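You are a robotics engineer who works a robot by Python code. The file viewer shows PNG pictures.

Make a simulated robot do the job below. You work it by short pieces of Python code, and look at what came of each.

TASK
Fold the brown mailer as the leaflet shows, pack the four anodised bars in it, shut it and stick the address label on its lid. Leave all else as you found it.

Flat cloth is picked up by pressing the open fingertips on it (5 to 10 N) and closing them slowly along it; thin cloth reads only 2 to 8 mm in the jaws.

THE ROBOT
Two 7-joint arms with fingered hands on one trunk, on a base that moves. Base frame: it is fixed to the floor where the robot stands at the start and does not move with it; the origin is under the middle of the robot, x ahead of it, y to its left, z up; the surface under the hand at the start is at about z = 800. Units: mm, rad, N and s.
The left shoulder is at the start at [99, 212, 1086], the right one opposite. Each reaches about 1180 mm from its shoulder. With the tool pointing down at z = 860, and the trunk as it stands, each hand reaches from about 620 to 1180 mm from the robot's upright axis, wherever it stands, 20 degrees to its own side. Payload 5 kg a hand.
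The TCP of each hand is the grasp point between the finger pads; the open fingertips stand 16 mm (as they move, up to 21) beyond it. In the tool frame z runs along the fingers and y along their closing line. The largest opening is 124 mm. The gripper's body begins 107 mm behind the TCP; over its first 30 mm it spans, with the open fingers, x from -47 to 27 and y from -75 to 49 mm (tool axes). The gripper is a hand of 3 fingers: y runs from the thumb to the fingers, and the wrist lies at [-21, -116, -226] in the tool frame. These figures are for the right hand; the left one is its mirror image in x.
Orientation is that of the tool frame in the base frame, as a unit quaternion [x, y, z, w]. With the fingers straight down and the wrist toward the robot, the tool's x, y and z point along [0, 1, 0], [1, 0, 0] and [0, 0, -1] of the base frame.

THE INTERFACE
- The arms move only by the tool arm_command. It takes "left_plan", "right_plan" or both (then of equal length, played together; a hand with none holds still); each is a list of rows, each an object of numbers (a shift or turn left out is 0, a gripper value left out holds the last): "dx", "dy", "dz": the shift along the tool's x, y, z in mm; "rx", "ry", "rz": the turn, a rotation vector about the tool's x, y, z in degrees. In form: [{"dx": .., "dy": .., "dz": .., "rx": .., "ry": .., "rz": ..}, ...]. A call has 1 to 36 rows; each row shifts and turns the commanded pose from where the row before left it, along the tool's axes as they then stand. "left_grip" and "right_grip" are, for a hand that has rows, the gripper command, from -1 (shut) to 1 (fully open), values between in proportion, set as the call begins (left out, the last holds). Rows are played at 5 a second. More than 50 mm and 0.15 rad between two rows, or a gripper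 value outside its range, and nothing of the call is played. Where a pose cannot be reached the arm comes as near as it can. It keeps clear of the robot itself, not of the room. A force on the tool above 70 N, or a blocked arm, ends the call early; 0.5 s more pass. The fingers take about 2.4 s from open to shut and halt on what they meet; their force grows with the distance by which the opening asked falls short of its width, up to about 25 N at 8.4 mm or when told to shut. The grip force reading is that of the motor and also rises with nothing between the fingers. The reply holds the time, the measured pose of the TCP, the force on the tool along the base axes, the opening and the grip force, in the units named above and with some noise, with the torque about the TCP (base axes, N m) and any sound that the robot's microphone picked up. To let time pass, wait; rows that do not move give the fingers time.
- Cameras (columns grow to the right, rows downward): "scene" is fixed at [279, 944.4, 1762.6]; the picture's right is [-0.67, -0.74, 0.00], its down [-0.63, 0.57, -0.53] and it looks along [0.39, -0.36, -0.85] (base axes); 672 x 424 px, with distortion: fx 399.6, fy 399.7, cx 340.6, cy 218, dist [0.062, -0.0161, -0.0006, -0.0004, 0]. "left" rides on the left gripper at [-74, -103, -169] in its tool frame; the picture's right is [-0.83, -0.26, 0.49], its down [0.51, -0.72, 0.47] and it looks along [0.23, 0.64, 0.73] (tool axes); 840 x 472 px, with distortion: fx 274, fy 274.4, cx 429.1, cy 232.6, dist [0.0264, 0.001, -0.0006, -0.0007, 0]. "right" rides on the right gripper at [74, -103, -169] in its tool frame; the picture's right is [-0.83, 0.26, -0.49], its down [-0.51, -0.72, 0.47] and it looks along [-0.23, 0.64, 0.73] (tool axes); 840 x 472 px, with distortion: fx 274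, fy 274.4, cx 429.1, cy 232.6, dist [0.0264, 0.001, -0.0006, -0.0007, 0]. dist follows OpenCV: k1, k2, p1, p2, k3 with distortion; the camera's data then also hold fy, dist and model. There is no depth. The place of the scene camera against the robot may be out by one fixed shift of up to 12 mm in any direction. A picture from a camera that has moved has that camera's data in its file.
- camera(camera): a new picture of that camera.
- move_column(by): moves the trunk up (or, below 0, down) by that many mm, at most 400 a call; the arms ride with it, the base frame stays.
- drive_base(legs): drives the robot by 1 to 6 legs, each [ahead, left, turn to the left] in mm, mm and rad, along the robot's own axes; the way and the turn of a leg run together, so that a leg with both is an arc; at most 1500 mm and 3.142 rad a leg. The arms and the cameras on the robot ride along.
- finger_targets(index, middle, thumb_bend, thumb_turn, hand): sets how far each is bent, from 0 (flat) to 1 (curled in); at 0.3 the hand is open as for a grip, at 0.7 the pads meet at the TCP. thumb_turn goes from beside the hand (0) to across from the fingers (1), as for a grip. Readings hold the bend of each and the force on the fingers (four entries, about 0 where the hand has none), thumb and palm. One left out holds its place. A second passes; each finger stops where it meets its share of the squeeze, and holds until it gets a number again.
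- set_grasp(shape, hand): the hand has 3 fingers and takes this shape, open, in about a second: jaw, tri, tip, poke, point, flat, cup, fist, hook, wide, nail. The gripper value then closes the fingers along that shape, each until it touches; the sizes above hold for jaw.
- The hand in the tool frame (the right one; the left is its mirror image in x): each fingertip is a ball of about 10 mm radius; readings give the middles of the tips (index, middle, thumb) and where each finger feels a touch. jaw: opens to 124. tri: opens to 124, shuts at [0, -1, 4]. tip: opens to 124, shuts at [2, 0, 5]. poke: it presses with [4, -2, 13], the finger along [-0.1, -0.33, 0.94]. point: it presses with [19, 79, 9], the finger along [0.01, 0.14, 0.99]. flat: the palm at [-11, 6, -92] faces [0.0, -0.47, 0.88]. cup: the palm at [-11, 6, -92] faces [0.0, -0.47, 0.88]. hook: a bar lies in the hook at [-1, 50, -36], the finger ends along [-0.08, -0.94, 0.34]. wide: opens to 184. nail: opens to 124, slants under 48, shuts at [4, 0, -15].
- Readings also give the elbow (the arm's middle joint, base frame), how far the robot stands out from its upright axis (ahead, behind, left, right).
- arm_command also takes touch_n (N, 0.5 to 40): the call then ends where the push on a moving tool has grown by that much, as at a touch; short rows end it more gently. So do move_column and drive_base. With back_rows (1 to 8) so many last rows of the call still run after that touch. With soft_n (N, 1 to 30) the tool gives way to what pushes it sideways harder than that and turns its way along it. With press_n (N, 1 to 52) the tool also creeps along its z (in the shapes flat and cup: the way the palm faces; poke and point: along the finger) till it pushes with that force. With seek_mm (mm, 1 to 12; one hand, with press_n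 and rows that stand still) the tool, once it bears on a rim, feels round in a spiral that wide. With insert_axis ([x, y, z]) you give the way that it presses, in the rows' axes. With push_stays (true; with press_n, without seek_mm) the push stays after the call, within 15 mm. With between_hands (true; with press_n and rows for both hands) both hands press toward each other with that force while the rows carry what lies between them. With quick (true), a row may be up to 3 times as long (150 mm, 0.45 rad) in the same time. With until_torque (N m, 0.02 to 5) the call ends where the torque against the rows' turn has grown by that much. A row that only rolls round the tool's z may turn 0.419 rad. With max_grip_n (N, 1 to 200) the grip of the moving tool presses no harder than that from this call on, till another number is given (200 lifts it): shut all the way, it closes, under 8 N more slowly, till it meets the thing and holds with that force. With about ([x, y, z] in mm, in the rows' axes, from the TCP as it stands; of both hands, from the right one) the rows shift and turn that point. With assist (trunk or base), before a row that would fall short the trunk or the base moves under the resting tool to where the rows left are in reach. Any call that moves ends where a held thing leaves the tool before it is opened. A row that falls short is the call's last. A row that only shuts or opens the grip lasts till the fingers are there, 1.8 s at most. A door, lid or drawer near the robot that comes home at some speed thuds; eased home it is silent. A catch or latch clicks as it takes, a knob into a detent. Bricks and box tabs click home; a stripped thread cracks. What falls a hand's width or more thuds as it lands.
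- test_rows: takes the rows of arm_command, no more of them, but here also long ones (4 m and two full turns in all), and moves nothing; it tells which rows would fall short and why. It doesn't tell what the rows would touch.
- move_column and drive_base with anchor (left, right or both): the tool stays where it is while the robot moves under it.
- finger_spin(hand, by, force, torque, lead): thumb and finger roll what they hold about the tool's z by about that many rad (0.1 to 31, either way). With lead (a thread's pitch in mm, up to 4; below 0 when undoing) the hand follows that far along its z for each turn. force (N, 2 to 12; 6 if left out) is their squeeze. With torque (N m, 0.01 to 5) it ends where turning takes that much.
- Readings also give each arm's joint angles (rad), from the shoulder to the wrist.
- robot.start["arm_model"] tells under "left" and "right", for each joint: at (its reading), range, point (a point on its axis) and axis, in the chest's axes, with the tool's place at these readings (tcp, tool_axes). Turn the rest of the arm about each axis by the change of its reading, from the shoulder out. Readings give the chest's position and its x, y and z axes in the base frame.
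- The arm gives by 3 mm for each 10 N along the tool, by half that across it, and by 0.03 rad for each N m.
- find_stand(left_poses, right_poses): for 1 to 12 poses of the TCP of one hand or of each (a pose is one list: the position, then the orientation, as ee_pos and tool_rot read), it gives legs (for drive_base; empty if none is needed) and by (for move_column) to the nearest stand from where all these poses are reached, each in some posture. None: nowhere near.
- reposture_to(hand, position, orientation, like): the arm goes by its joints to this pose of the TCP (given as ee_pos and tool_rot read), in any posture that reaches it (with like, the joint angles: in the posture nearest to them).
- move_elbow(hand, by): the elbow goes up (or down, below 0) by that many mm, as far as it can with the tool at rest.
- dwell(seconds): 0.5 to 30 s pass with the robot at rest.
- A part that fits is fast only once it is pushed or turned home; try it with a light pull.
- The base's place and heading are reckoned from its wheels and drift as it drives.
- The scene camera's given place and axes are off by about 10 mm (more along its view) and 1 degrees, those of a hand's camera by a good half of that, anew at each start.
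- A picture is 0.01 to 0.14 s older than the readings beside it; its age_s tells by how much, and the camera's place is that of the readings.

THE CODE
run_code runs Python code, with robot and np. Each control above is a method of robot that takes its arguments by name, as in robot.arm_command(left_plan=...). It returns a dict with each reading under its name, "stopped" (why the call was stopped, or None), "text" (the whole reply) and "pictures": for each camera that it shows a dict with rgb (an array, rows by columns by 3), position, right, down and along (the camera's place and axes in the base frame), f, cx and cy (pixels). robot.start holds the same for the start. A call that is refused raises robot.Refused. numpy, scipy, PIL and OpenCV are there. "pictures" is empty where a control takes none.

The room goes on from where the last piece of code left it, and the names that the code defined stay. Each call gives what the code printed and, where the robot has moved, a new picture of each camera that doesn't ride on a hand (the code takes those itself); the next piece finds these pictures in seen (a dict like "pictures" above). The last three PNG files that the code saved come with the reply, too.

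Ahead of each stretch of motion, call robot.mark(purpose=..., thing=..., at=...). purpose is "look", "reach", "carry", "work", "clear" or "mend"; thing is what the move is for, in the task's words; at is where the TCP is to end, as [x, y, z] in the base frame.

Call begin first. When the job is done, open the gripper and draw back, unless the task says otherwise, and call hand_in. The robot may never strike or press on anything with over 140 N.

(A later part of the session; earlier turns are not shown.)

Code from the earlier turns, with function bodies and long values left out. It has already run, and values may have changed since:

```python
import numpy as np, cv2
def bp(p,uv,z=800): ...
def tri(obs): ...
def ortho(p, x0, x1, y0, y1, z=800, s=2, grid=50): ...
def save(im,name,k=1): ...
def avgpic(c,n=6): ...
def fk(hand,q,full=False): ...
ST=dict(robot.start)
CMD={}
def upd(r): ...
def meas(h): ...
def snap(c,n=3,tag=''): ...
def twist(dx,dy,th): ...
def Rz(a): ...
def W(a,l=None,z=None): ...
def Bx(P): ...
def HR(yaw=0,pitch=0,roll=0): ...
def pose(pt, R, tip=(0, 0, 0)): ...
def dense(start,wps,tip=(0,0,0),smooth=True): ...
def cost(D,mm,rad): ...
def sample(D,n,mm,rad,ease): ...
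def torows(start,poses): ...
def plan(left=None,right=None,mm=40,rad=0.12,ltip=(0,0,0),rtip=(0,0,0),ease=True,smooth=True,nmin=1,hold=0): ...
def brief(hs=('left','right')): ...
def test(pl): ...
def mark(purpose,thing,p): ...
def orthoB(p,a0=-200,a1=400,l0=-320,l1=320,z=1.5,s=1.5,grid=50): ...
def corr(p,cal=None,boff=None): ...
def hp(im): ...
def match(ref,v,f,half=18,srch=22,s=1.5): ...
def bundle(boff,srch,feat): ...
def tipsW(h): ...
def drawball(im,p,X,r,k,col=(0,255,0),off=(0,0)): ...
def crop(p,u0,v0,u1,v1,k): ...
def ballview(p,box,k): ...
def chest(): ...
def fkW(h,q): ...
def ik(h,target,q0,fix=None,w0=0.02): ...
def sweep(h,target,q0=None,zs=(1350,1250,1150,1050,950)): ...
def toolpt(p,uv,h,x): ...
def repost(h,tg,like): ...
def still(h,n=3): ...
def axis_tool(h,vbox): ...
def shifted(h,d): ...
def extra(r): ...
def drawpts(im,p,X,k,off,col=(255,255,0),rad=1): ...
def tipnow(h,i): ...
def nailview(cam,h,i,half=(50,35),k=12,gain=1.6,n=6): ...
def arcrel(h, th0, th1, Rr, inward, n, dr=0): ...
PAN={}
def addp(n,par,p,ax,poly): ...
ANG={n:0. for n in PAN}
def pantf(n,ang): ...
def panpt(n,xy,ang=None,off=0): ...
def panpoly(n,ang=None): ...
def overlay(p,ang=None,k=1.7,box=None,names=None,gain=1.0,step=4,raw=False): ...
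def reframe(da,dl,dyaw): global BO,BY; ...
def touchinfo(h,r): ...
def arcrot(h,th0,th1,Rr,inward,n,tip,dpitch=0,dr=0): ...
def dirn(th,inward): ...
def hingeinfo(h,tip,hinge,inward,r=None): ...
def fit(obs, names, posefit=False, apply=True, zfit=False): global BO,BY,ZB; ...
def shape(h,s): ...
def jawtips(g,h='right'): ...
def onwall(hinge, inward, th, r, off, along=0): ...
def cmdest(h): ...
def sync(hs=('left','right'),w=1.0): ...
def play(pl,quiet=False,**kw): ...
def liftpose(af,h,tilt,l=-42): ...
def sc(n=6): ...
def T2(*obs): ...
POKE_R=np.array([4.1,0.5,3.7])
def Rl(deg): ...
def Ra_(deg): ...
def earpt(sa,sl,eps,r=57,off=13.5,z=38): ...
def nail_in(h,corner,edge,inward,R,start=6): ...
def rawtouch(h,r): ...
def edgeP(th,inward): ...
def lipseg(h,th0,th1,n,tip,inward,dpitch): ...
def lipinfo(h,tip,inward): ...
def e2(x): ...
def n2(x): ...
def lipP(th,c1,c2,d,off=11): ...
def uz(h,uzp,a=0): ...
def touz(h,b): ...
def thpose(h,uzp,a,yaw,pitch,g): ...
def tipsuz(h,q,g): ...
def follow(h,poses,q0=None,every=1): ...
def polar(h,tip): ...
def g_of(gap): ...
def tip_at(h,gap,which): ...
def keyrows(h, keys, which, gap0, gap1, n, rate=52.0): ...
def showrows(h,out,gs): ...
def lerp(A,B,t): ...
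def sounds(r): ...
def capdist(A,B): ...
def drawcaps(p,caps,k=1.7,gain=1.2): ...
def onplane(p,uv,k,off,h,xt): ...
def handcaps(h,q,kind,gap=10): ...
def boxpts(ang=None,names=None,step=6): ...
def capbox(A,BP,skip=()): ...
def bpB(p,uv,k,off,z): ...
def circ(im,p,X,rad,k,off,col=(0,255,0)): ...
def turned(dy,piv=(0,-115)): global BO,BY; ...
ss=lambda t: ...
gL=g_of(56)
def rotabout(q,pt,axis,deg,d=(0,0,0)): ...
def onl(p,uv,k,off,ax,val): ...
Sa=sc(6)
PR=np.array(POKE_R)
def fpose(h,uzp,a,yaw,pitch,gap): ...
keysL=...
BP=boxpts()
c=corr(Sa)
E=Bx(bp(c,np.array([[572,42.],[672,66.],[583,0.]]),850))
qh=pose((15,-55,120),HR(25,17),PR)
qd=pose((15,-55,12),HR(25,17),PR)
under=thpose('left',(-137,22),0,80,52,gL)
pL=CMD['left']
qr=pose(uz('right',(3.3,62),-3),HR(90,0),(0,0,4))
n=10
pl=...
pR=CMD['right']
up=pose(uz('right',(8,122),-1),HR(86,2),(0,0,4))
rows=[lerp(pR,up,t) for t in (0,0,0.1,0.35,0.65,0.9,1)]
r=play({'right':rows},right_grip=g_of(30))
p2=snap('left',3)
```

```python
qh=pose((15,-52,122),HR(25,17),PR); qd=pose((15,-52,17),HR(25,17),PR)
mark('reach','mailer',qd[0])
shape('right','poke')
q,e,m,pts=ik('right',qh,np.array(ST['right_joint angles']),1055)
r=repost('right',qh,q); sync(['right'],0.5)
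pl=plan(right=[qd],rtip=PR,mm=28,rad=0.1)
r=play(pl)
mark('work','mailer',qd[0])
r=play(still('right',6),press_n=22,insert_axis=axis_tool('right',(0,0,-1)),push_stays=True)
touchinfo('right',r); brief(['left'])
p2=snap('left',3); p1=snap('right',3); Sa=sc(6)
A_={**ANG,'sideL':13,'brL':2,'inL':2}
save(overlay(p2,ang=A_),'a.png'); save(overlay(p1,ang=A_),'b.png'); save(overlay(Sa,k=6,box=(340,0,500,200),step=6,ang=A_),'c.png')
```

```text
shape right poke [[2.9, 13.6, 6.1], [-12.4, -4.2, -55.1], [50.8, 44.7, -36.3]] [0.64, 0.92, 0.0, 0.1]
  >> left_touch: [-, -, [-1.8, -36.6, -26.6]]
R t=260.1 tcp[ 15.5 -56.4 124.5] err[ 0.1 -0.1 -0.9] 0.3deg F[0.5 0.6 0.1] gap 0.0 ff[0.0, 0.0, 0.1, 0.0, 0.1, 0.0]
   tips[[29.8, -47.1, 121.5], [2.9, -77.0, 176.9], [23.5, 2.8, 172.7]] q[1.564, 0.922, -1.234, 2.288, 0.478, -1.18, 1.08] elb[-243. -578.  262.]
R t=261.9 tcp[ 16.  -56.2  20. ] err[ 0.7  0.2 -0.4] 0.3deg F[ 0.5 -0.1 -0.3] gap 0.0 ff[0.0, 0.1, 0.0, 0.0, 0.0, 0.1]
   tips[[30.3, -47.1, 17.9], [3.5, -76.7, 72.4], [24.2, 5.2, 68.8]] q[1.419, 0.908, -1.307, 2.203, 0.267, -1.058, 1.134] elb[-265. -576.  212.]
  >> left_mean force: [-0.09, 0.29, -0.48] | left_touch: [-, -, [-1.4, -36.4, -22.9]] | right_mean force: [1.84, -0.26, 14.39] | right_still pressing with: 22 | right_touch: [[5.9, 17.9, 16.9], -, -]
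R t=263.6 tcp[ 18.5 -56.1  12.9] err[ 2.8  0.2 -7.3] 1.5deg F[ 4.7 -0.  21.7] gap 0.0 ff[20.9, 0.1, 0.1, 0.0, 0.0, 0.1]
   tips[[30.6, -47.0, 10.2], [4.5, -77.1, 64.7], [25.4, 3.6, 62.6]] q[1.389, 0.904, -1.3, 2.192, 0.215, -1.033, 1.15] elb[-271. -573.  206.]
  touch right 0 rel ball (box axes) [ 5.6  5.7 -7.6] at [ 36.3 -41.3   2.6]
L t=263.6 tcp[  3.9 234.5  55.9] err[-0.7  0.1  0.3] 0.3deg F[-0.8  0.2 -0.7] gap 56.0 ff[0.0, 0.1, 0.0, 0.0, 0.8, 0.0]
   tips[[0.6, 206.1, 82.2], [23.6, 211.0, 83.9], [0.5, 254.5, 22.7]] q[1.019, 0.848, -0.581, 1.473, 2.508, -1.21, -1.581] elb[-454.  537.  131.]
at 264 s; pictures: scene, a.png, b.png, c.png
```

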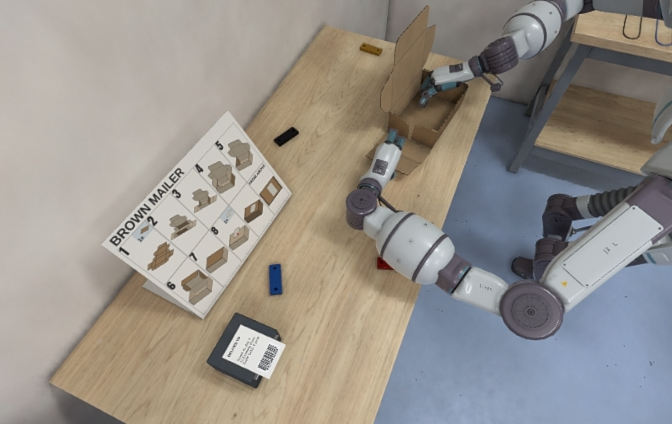

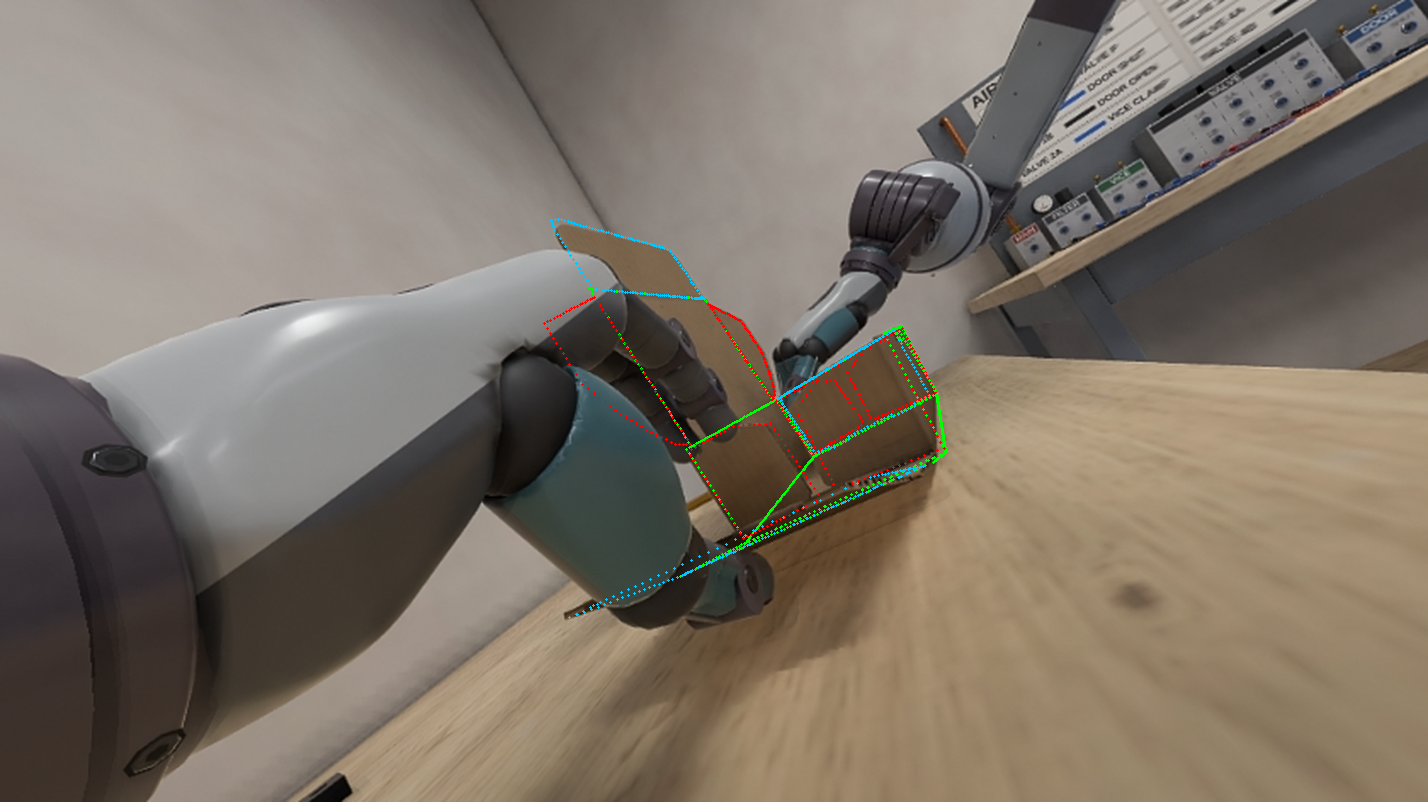

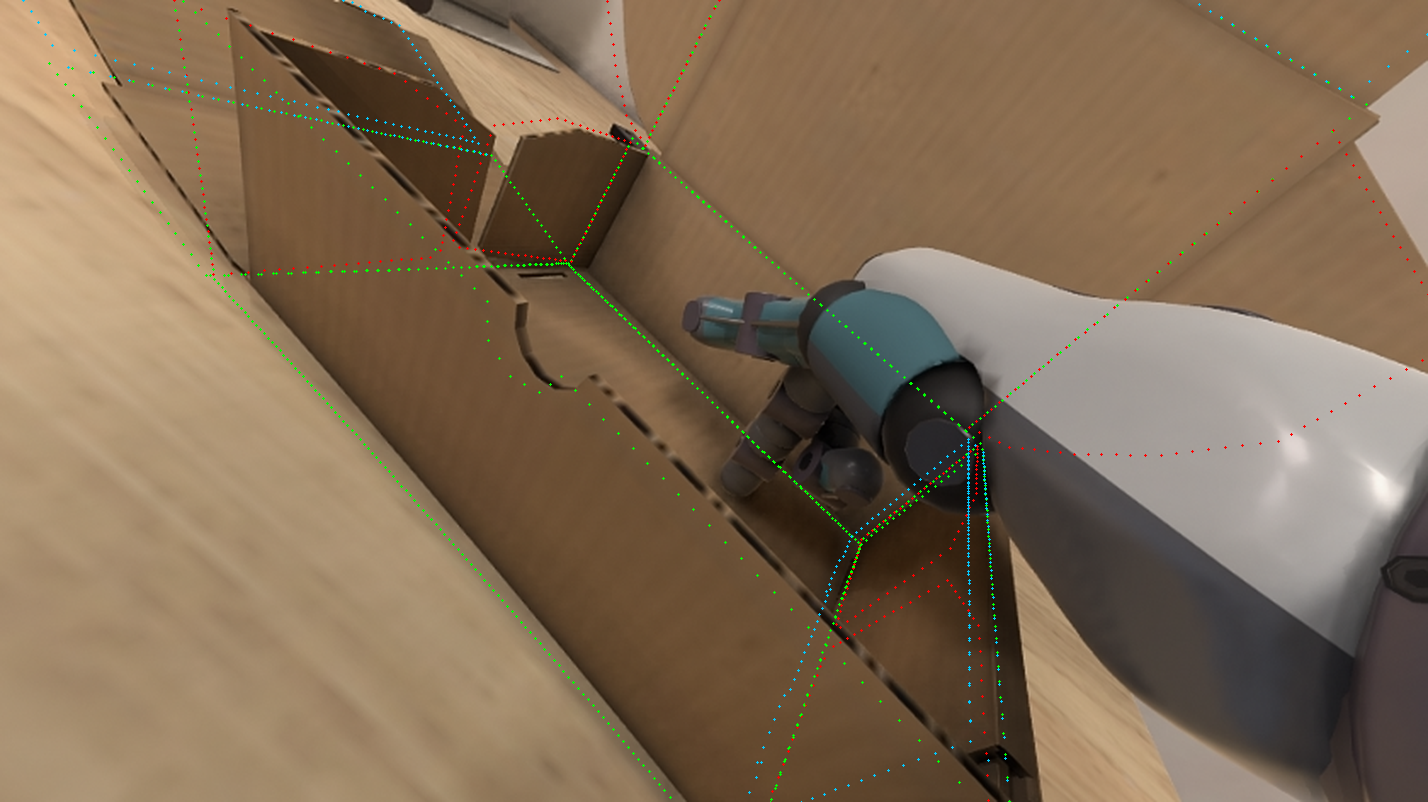

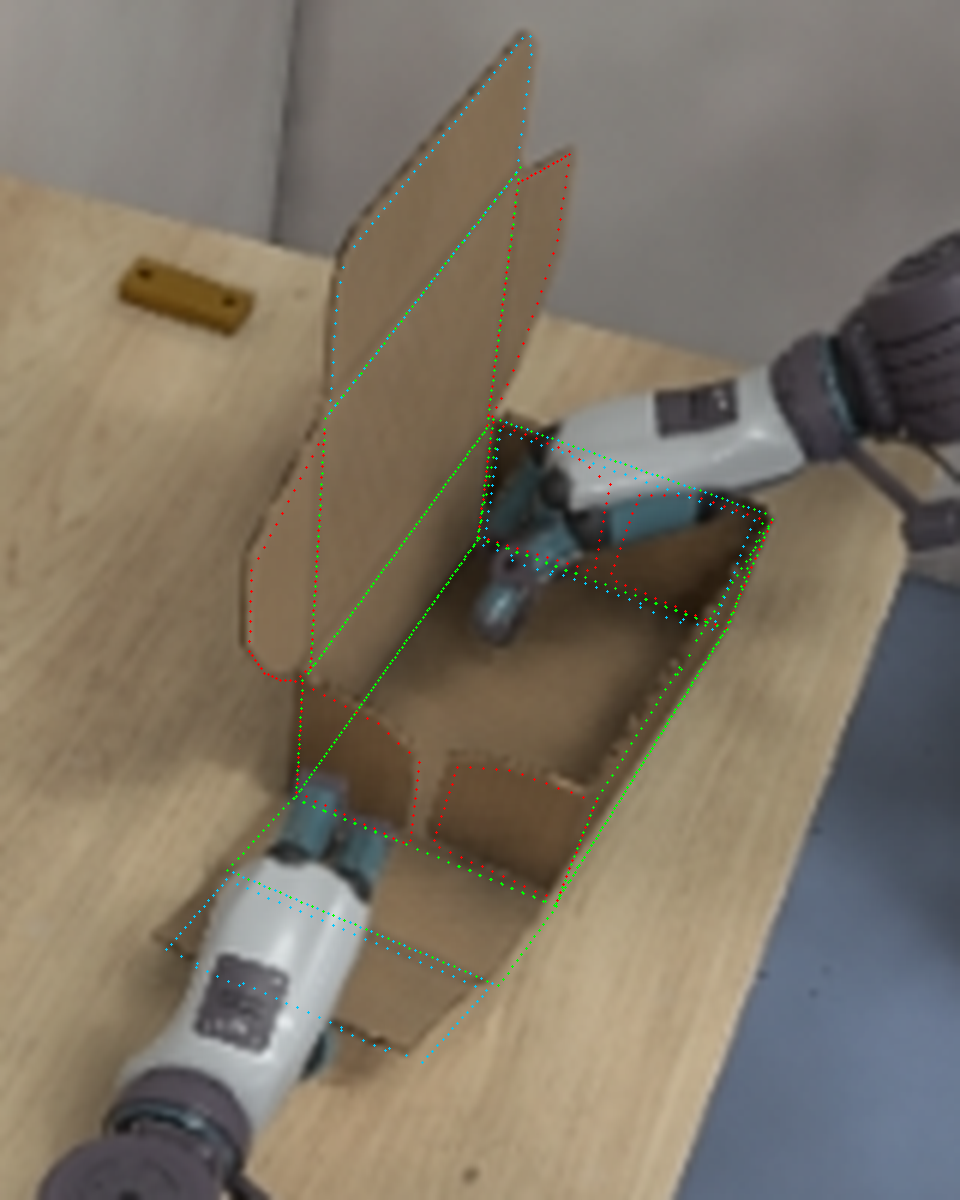

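```python
print(PAN['front'][3].round(1).tolist()); print(PAN['lid'][3].round(1).tolist()); print(PAN['back'][3].round(1).tolist())
ANG.update(sideL=13,brL=2,inL=2)
obs=[(p1,'front',(-157,116),(232,11),1.7),(p1,'base',(-76.5,118),(249,276),1.7),(p1,'sideL',(-77.5,199),(105,86),1.7),(p1,'base',(76.5,116),(588,266),1.7),
     (p1,'back',(158,116),(648,153),1.7),(p2,'inL',(70.5,285),(565,615),1.7),(Sa,'inL',(70.5,285),(155,938),6,(340,0)),(Sa,'inL',(-70.5,285),(408,1052),6,(340,0)),
     (Sa,'sideR',(77.5,-199),(505,412),6,(340,0)),(Sa,'sideR',(-77.5,-199),(770,513),6,(340,0))]
fit(obs,['sideL','front','back'],posefit=True)
save(overlay(p1),'b.png'); brief()
```

```text
[[-76.5, 116.0, 0.0], [-157.0, 116.0, 0.0], [-157.0, 11.0, 0.0], [-149.0, 8.0, 0.0], [-146.0, 0.0, 0.0], [-149.0, -8.0, 0.0], [-157.0, -11.0, 0.0], [-157.0, -116.0, 0.0], [-76.5, -116.0, 0.0]]
[[158.0, 107.5, 0.0], [308.0, 107.5, 0.0], [308.0, -107.5, 0.0], [158.0, -107.5, 0.0]]
[[76.5, 116.0, 0.0], [158.0, 116.0, 0.0], [158.0, -116.0, 0.0], [76.5, -116.0, 0.0]]
{'sideL': np.float64(12.8), 'front': np.float64(86.5), 'back': np.float64(87.4), 'da': np.float64(4.0), 'dl': np.float64(-5.3), 'dyaw': np.float64(-1.5)} res [-0.3, 2.4, -0.6, 3.0, 0.4, -3.0, -1.4, 4.1, 0.4, -2.0, -0.2, 1.1, -0.3, -1.0, -0.7, -0.5, 0.0, 0.1, -0.6, -0.5]
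L t=263.6 tcp[ -6.6 239.7  55.9] err[-0.7  0.   0.3] 0.3deg F[-0.8  0.2 -0.7] gap 56.0 ff[0.0, 0.1, 0.0, 0.0, 0.8, 0.0]
   tips[[-9.1, 211.2, 82.2], [13.8, 216.7, 83.9], [-10.5, 259.6, 22.7]] q[1.019, 0.848, -0.581, 1.473, 2.508, -1.21, -1.581] elb[-473.  530.  131.]
R t=263.6 tcp[ 15.8 -50.4  12.9] err[-0.1 -0.4  6. ] 0.0deg F[ 4.7  0.1 21.7] gap 0.0 ff[20.9, 0.1, 0.1, 0.0, 0.0, 0.1]
   tips[[27.7, -41.0, 10.2], [2.4, -71.8, 64.7], [21.1, 9.4, 62.6]] q[1.389, 0.904, -1.3, 2.192, 0.215, -1.033, 1.15] elb[-259. -575.  206.]
at 264 s; pictures: b.png
```

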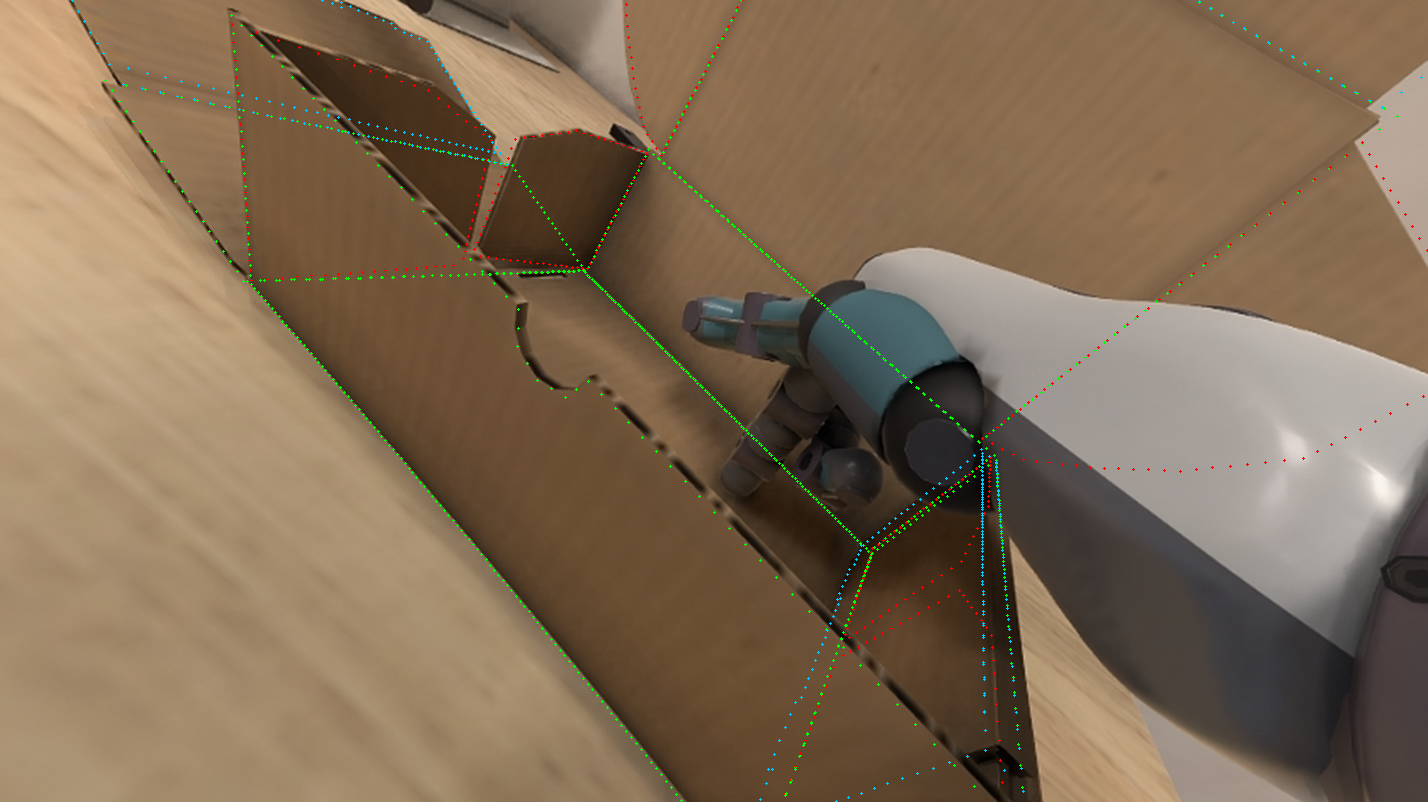

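```python
def rightcaps():
    C=handcaps('right',meas('right'),'poke')[:10]; p,R=meas('right')
    T=lambda v: p+R@np.array(v,float)
    return C+[(T((8,-35,-112)),T((36,0,-78)),17),(T((36,0,-78)),T((50.8,44.7,-36.3)),11.5)]
RC=rightcaps(); save(drawcaps(p1,RC[-2:]),'b.png')
sync(['left'])
TBL=jawtips(gL,'left')[2]
KA=[(25,6,6,53,50,80),(45,9,9,50,47,81),(67,8,8,46,42,82),(87,8,8,41,36,84),(89,26,16,28,28,86),(89,52,14,24,16,87)]
WA=[thpose('left',lipP(*k[:4]),-9+i*1.0,k[5],k[4],gL) for i,k in enumerate(KA)]
plA=plan(left=WA,ltip=TBL,mm=14,rad=0.1); print(len(plA['left']))
for q in WA: print(tipsuz('left',q,gL),capdist(handcaps('left',q,'jaw',56),RC))
for q,gp in [(fpose('left',(68,83.5),-3,89,-12,18),18),(fpose('left',(68,83),-3,89,-11,72),72),(fpose('left',(64,74),-3,89,8,72),72),(fpose('left',(56,62),-3,90,4,45),45),(fpose('left',(50,45),-3,90,0,38),38),(fpose('left',(20,20),-3,90,0,10),10)]:
    print(tipsuz('left',q,g_of(gp)),capdist(handcaps('left',q,'jaw',gp),RC))
follow('left',plA['left'],every=5); test(plA)
```

```text
20
[[-78.9, 121.1], [-82.8, 120.8], [-129.2, 62.8]] (178.6, (8, 11))
[[-41.2, 160.3], [-44.7, 159.9], [-94.5, 104.6]] (161.2, (11, 11))
[[7.6, 178.8], [4.6, 178.4], [-50.2, 127.9]] (135.4, (11, 11))
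[[57.8, 177.2], [55.5, 176.8], [-5.0, 132.6]] (95.8, (8, 0))
[[80.3, 153.4], [78.9, 153.0], [12.0, 117.9]] (65.0, (11, 0))
[[96.0, 128.1], [94.9, 127.6], [21.9, 107.4]] (39.4, (10, 0))
[[68.3, 84.0], [67.7, 83.5], [30.5, 92.6]] (21.0, (10, 11))
[[68.3, 83.5], [67.7, 83.0], [-22.7, 101.7]] (21.0, (10, 11))
[[64.1, 74.5], [63.7, 74.0], [-27.8, 62.2]] (24.4, (10, 11))
[[56.0, 62.5], [56.0, 62.0], [-9.5, 58.5]] (22.7, (10, 11))
[[50.0, 45.5], [50.0, 45.0], [-8.6, 46.0]] (17.7, (10, 11))
[[20.0, 20.5], [20.0, 20.0], [-10.6, 21.0]] (28.9, (9, 11))
   0 [ 1.03  0.85 -0.58  1.48  2.5  -1.21 -1.57] err 0.0 margin 0.36 elbow [-475.  530.  134.] wrist [-35. 486. 111.]
   5 [ 1.12  0.88 -0.62  1.59  2.45 -1.15 -1.43] err 0.0 margin 0.41 elbow [-458.  540.  158.] wrist [-24. 453. 183.]
   10 [ 1.23  0.86 -0.71  1.7   2.33 -1.07 -1.25] err 0.0 margin 0.54 elbow [-428.  538.  177.] wrist [-16. 388. 242.]
   15 [ 1.38  0.8  -0.86  1.76  2.12 -1.05 -1.06] err 0.0 margin 0.74 elbow [-378.  521.  197.] wrist [ -1. 303. 280.]
   19 [ 1.53  0.75 -1.03  1.77  1.87 -1.12 -0.86] err 0.0 margin 0.74 elbow [-332.  504.  227.] wrist [ 10. 235. 307.]
test: every row is in reach
left fingertips at the last pose, as now bent (base frame): [[822.0, 84.0, 928.0], [844.0, 90.0, 929.0], [807.0, 156.0, 907.0]]
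at 264 s; pictures: scene, b.png
```

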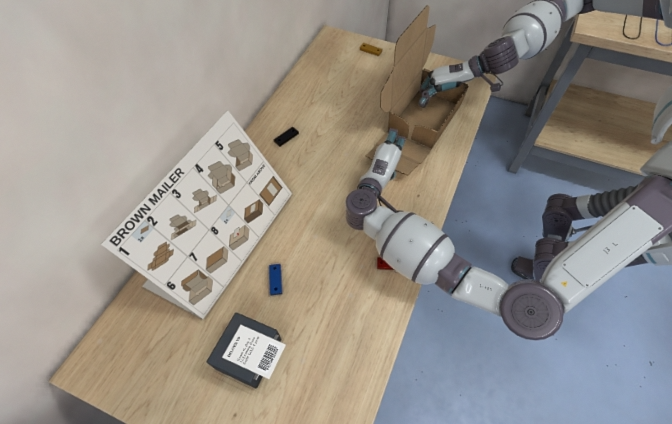

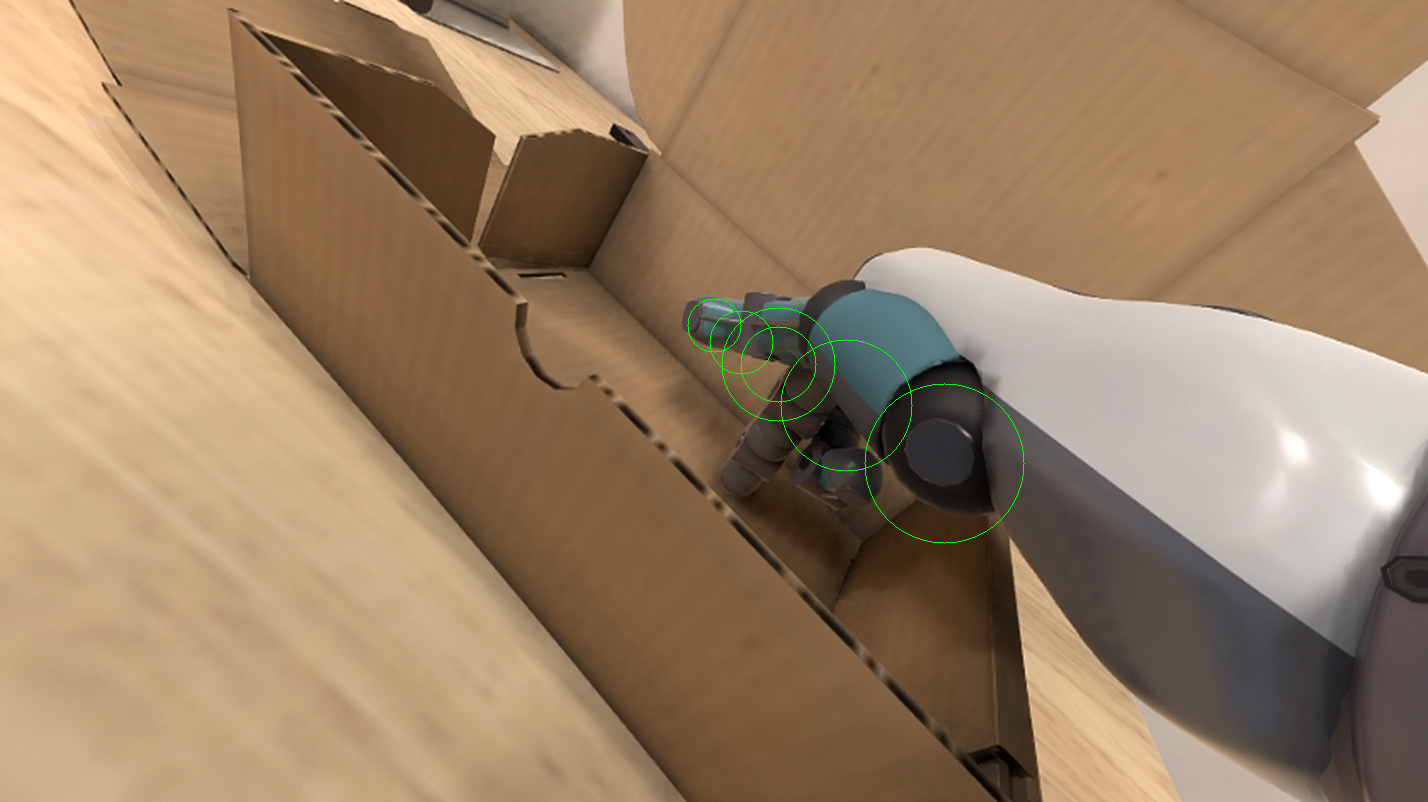

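```python
mark('work','left side wall of the mailer',WA[-1][0])
r=play(plA); rawtouch('left',r); touchinfo('left',r); brief(['right'])
p2=snap('left',3); p1=snap('right',3)
A_={**ANG,'sideL':89,'brL':52,'inL':14,'beL':90}
save(overlay(p2,ang=A_),'a.png'); save(overlay(p1,ang=A_,k=3,box=(80,0,480,260)),'b.png')
```

```text
>> left_touch: [-, -, [-3.8, -43.6, 15.5]] | right_still pressing with: 22 | right_touch: [[8.5, 3.0, 14.2], -, -]
L t=268.1 tcp[ -3.5  60.3 124.1] err[-1.3 -0.1  2.3] 0.7deg F[-1.3  2.3  6. ] gap 56.3 ff[0.0, 0.1, 0.1, 0.0, 5.8, 0.1]
   tips[[-9.6, 22.3, 128.9], [13.8, 23.2, 130.8], [-4.9, 97.7, 109.8]] q[1.545, 0.75, -1.038, 1.78, 1.864, -1.117, -0.85] elb[-328.  506.  230.]
   left_finger forces: [0.0, 0.1, 0.1, 0.0, 5.8, 0.1]
   left_touch: [-, -, [-3.8, -43.6, 15.5]]
  touch left 2 rel ball (box axes) [ -4.2   0.2 -12.3] at [-9.1 98.  97.5]
R t=268.1 tcp[ 13.5 -50.3  15.5] err[-2.4 -0.3  8.6] 0.5deg F[ 7.5  1.1 22.6] gap 0.0 ff[21.8, 0.0, 0.0, 0.0, 0.1, 0.0]
   tips[[11.4, -45.7, 12.5], [0.4, -71.3, 67.5], [16.9, 10.3, 64.7]] q[1.395, 0.902, -1.3, 2.192, 0.225, -1.042, 1.141] elb[-260. -573.  208.]
at 268 s; pictures: scene, a.png, b.png
```

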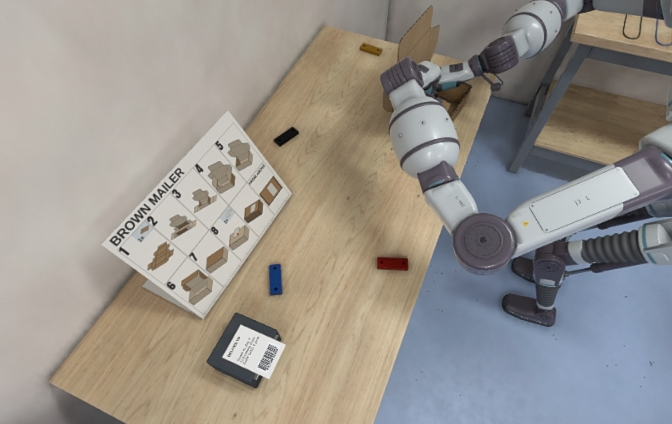

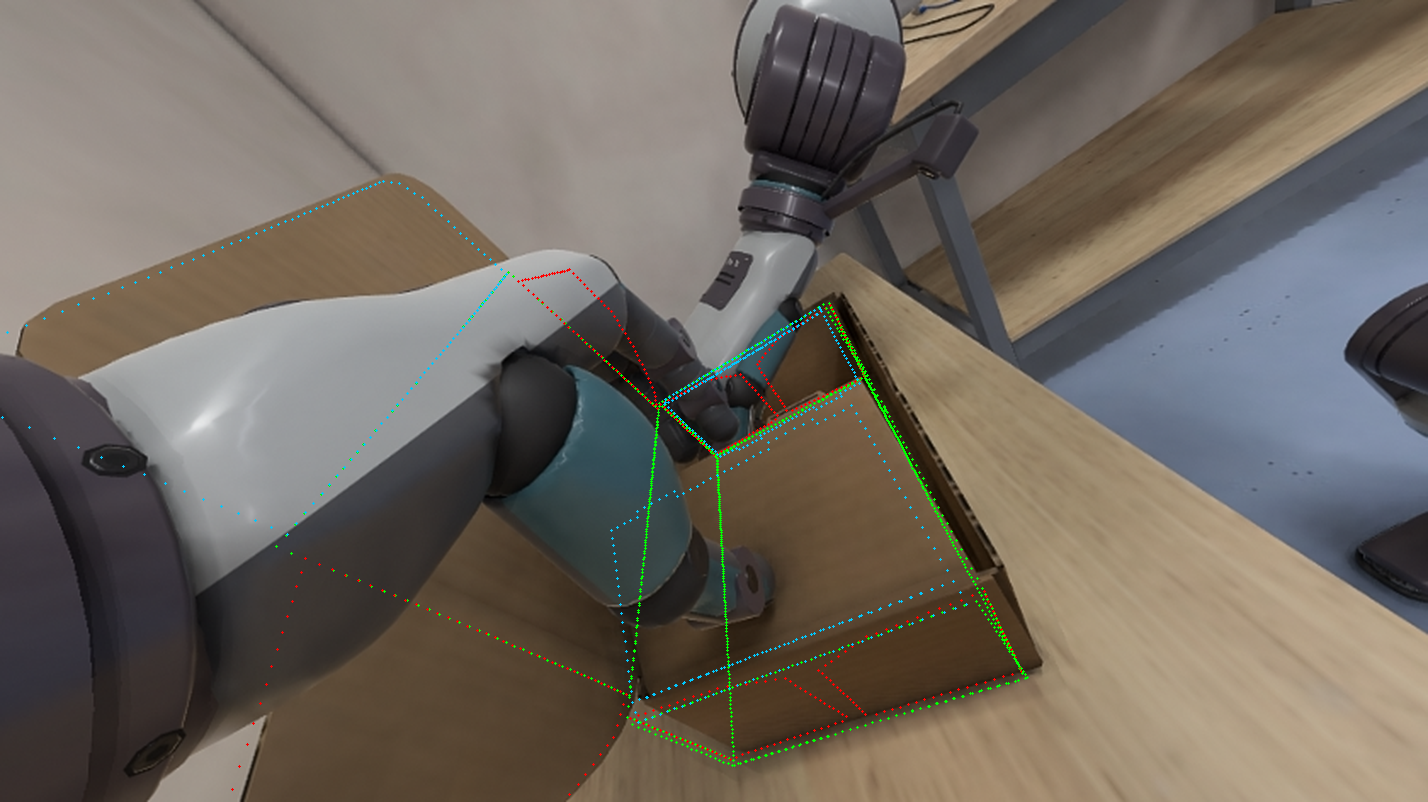

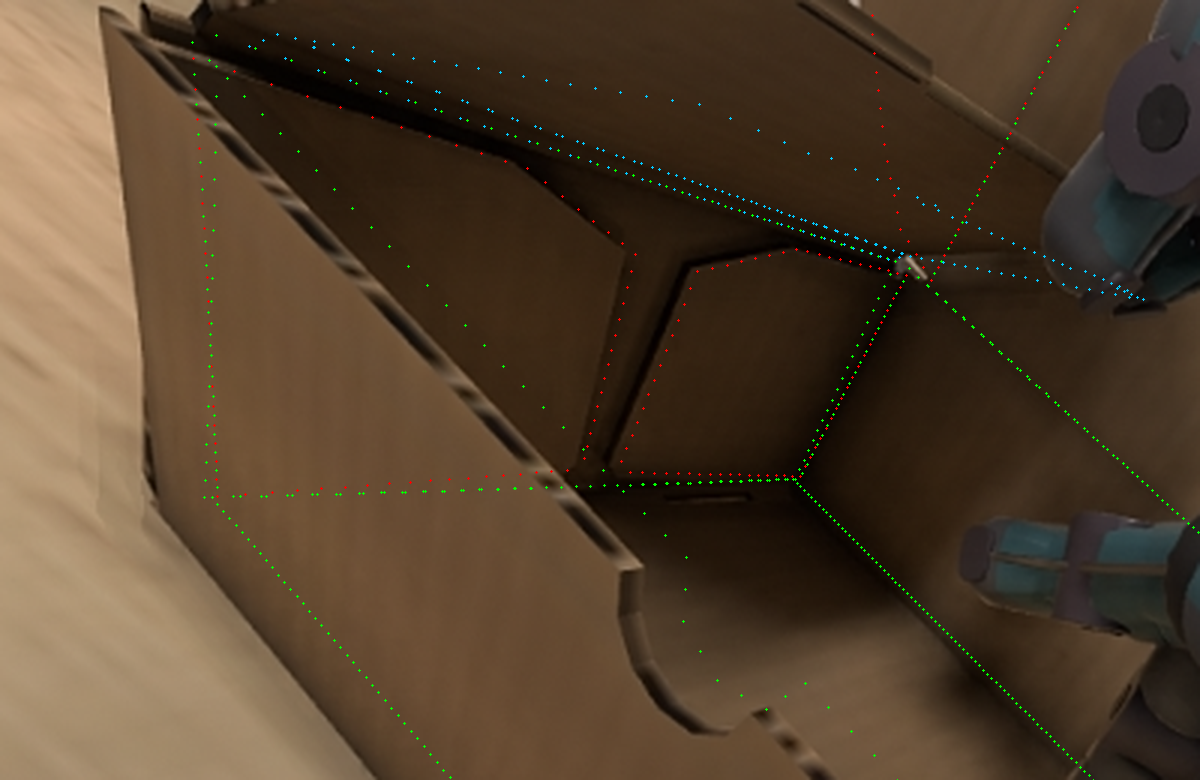

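```python
save(np.clip(crop(p2,520,290,630,410,10)*1.8,0,255).astype(np.uint8),'c.png')
ANG.update(sideL=89,brL=40,inL=20,beL=90)
obs=[(p2,'sideL',(-77.5,118),(1041,664),1.7),(p2,'sideL',(77.5,118),(733,751),1.7),(p2,'sideL',(77.5,199),(628,702),1.7),(p2,'inL',(-70.5,285),(868,385),1.7),
     (p2,'inL',(-74,207),(968,572),1.7),(p2,'sideR',(-77.5,-199),(836,292),1.7),
     (p1,'front',(-157,116),(105,8),3,(80,0)),(p1,'base',(-76.5,118),(153,500),3,(80,0)),(p1,'sideL',(-77.5,199),(146,8),3,(80,0)),(p1,'inL',(-28,288),(932,72),3,(80,0))]
fit(obs,['sideL','brL','inL','front'],posefit=True)
save(overlay(p2),'a.png'); save(overlay(p1,k=3,box=(80,0,480,260)),'b.png'); brief()
for n,xy in [('sideL',(0,199)),('inL',(0,207)),('inL',(0,285))]: print(touz('left',panpt(n,xy)).round(1))
```

```text
{'sideL': np.float64(89.6), 'brL': np.float64(50.4), 'inL': np.float64(4.3), 'front': np.float64(85.9), 'da': np.float64(-11.1), 'dl': np.float64(-2.7), 'dyaw': np.float64(-1.8)} res [2.0, 4.7, 6.0, -0.7, 10.9, 1.1, -2.3, -0.2, 2.8, -0.6, 3.1, 1.3, -0.3, 1.9, 1.9, 0.0, 0.5, 2.2, -5.3, 0.1]
L t=268.1 tcp[  5.6  63.2 124.1] err[-0.8  0.2  2. ] 0.5deg F[-1.3  2.3  6. ] gap 56.3 ff[0.0, 0.1, 0.1, 0.0, 5.8, 0.1]
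   tips[[0.7, 25.0, 128.9], [24.1, 26.7, 130.8], [3.0, 100.6, 109.8]] q[1.545, 0.75, -1.038, 1.78, 1.864, -1.117, -0.85] elb[-333.  498.  230.]
R t=268.1 tcp[ 26.1 -46.8  15.5] err[-2.4 -0.4  8.6] 0.5deg F[ 7.5  1.4 22.6] gap 0.0 ff[21.8, 0.0, 0.0, 0.0, 0.1, 0.0]
   tips[[23.9, -42.2, 12.5], [13.7, -68.2, 67.5], [27.6, 13.9, 64.7]] q[1.395, 0.902, -1.3, 2.192, 0.225, -1.042, 1.141] elb[-230. -578.  208.]
[-0.6 82.3]
[ 5.6 87.4]
[ 68.9 133. ]
at 268 s; pictures: c.png, a.png, b.png
```

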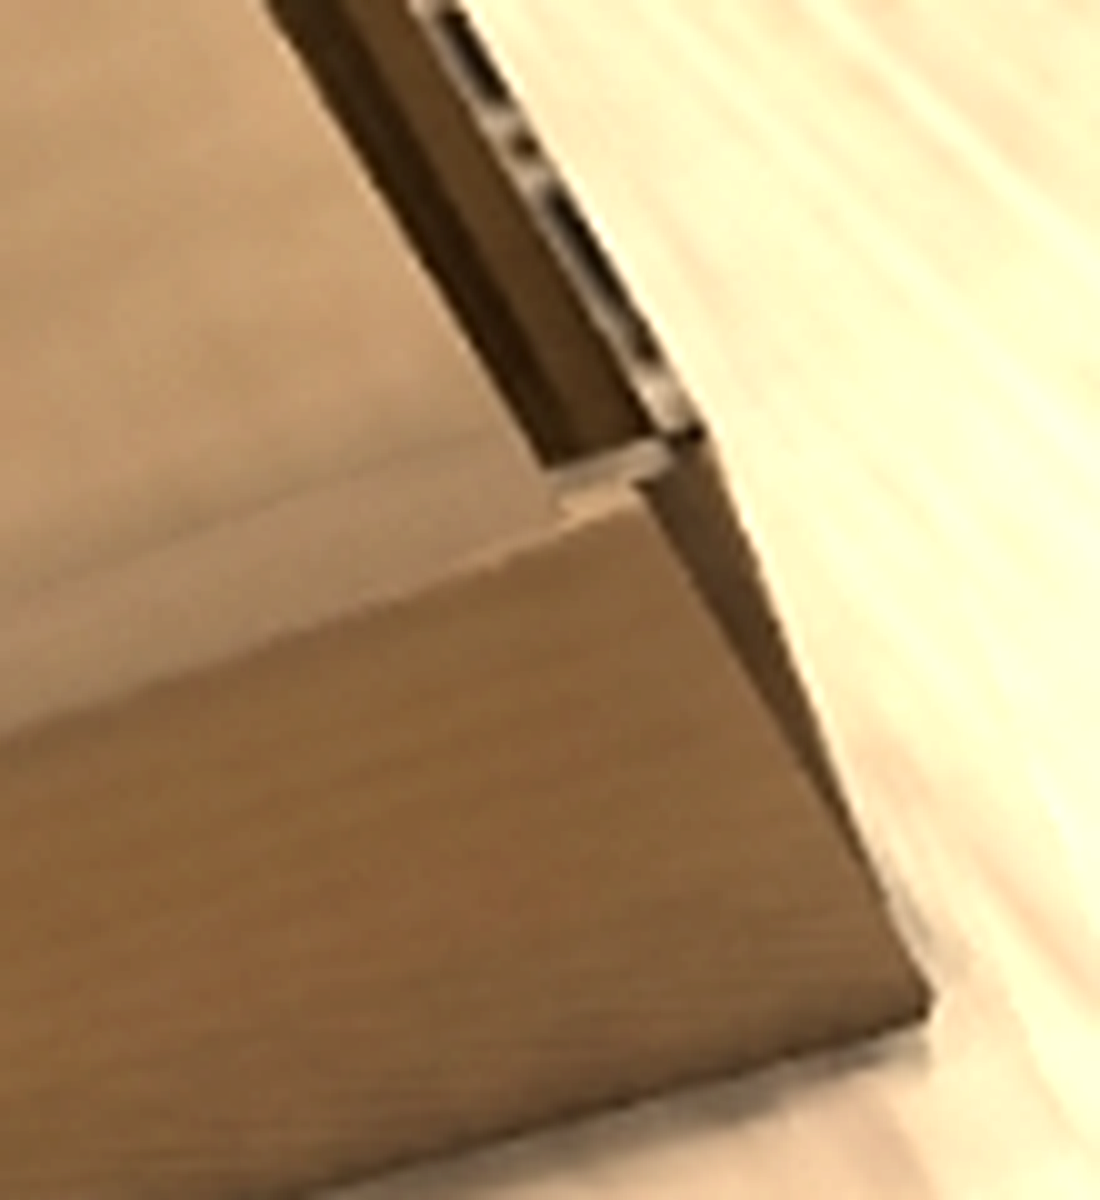

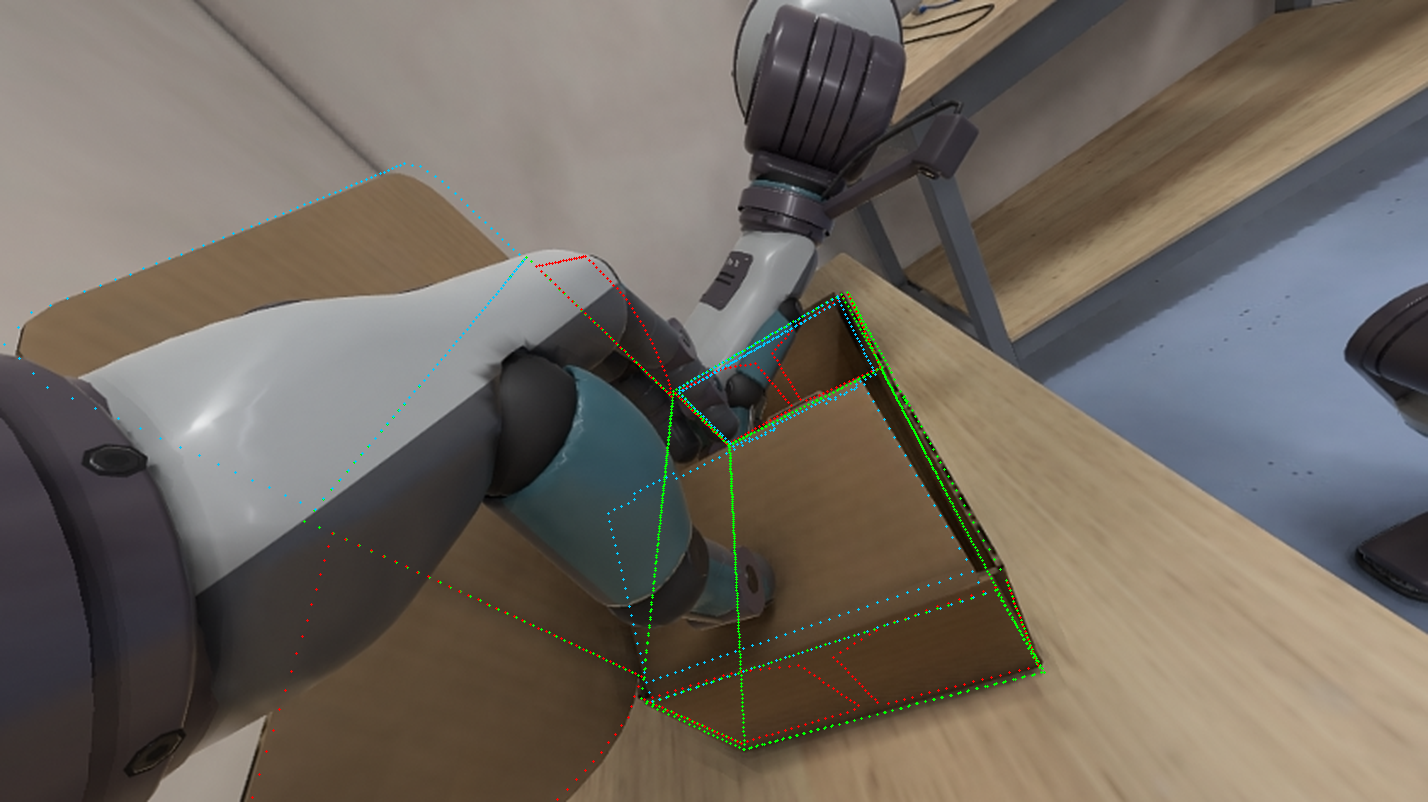

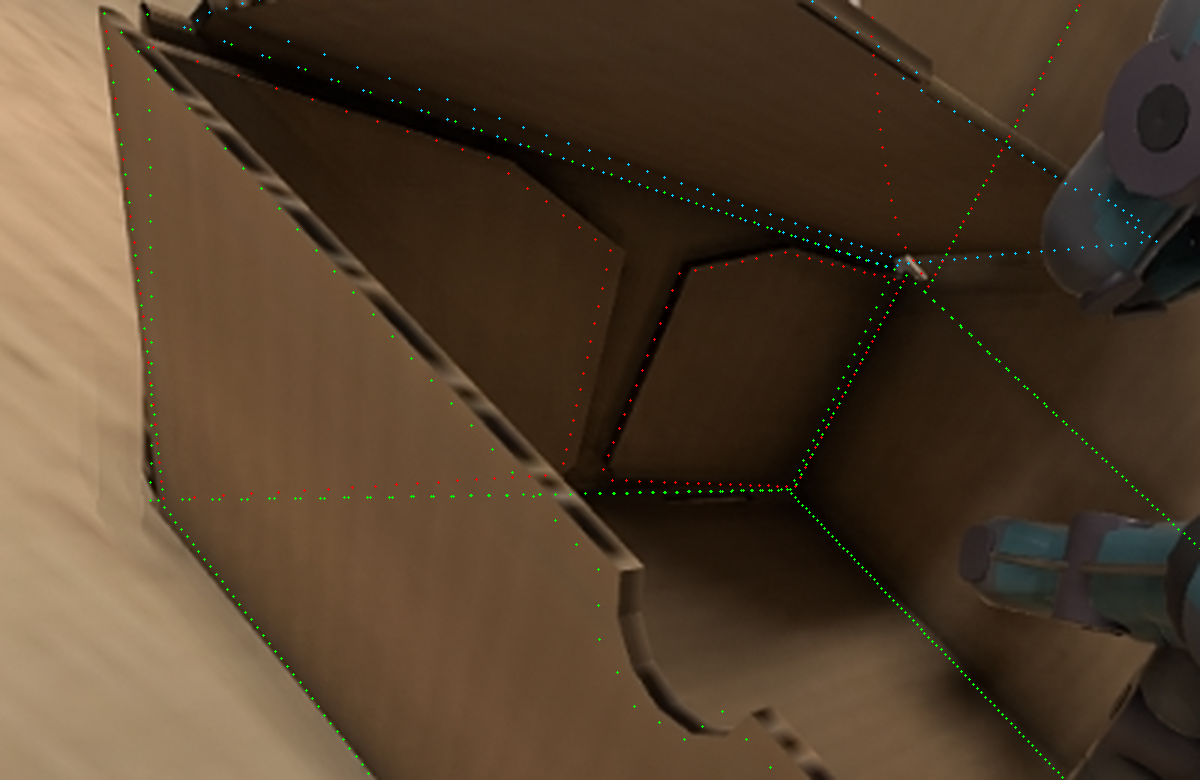

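```python
sync(['left'],0.5)
out,gs,k0=keyrows('left',[(22.5,103,1,87,14),(25.5,97,0,88,9)],'t',56,56,3); print(k0.round(1))
mark('work','left side wall of the mailer',out[-1][0])
r=play({'left':out},quiet=True); touchinfo('left',r)
out,gs,k0=keyrows('left',[(25.5,95.5,0,88,-3),(26,93.5,0,89,-15)],'t',56,23,6); showrows('left',out,gs)
r=play({'left':out+[out[-1]]*3},left_grip=g_of(23)); rawtouch('left',r); touchinfo('left',r); brief(['right'])
p2=snap('left',3); p1=snap('right',3)
A_={**ANG,'sideL':89,'brL':90,'inL':12}
save(overlay(p2,ang=A_),'a.png'); save(overlay(p1,ang=A_,k=3,box=(80,0,480,260),gain=1.4),'b.png')
```

```text
[ 19.3 108.7   3.1  85.1  15.7]
  touch left 2 rel ball (box axes) [ -3.9   3.5 -12.8] at [-1.5 98.  84.7]
   46 [[91.3, 101.1], [90.5, 100.6], [25.1, 95.8]]
   35 [[81.4, 95.8], [80.5, 95.3], [25.3, 95.3]]
   25 [[71.0, 91.8], [70.2, 91.3], [25.5, 94.7]]
   23 [[69.1, 88.3], [68.2, 87.8], [25.6, 94.1]]
   23 [[68.6, 84.6], [67.9, 84.1], [25.7, 93.4]]
   23 [[67.9, 81.0], [67.4, 80.5], [25.8, 92.7]]
  >> left_mean force: [0.03, -0.17, 1.36] | left_touch: [[-13.8, 20.9, 16.2], -, -] | right_mean force: [1.34, -1.71, 21.65] | right_still pressing with: 22 | right_touch: [[7.6, 4.3, 14.0], -, -]
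L t=272.5 tcp[ 1.4 70.7 91.6] err[1.  0.6 0.7] 0.7deg F[ 0.2 -0.5  1.1] gap 24.9 ff[1.1, 0.2, 0.0, 0.0, 0.0, 0.0]
   tips[[-7.3, 51.8, 83.0], [18.3, 52.7, 81.6], [1.6, 92.8, 94.8]] q[1.744, 0.625, -1.272, 1.78, 1.548, -1.391, -0.627] elb[-268.  458.  284.]
   left_mean force: [0.03, -0.17, 1.36]
   left_finger forces: [1.1, 0.2, 0.0, 0.0, 0.0, 0.0]
   left_touch: [[-13.8, 20.9, 16.2], -, -]
  touch left 0 rel ball (box axes) [ -4.7   2.3 -12.3] at [-12.   54.2  70.7]
R t=272.5 tcp[ 25.8 -47.8  14.4] err[-2.7 -1.4  7.5] 0.7deg F[ 1.5 -1.8 23.4] gap 0.0 ff[23.1, 0.0, 0.0, 0.0, 0.0, 0.1]
   tips[[24.7, -42.6, 10.5], [13.6, -69.3, 66.5], [28.2, 12.1, 62.9]] q[1.391, 0.902, -1.304, 2.192, 0.223, -1.04, 1.141] elb[-228. -579.  211.]
at 272 s; pictures: scene, a.png, b.png
```

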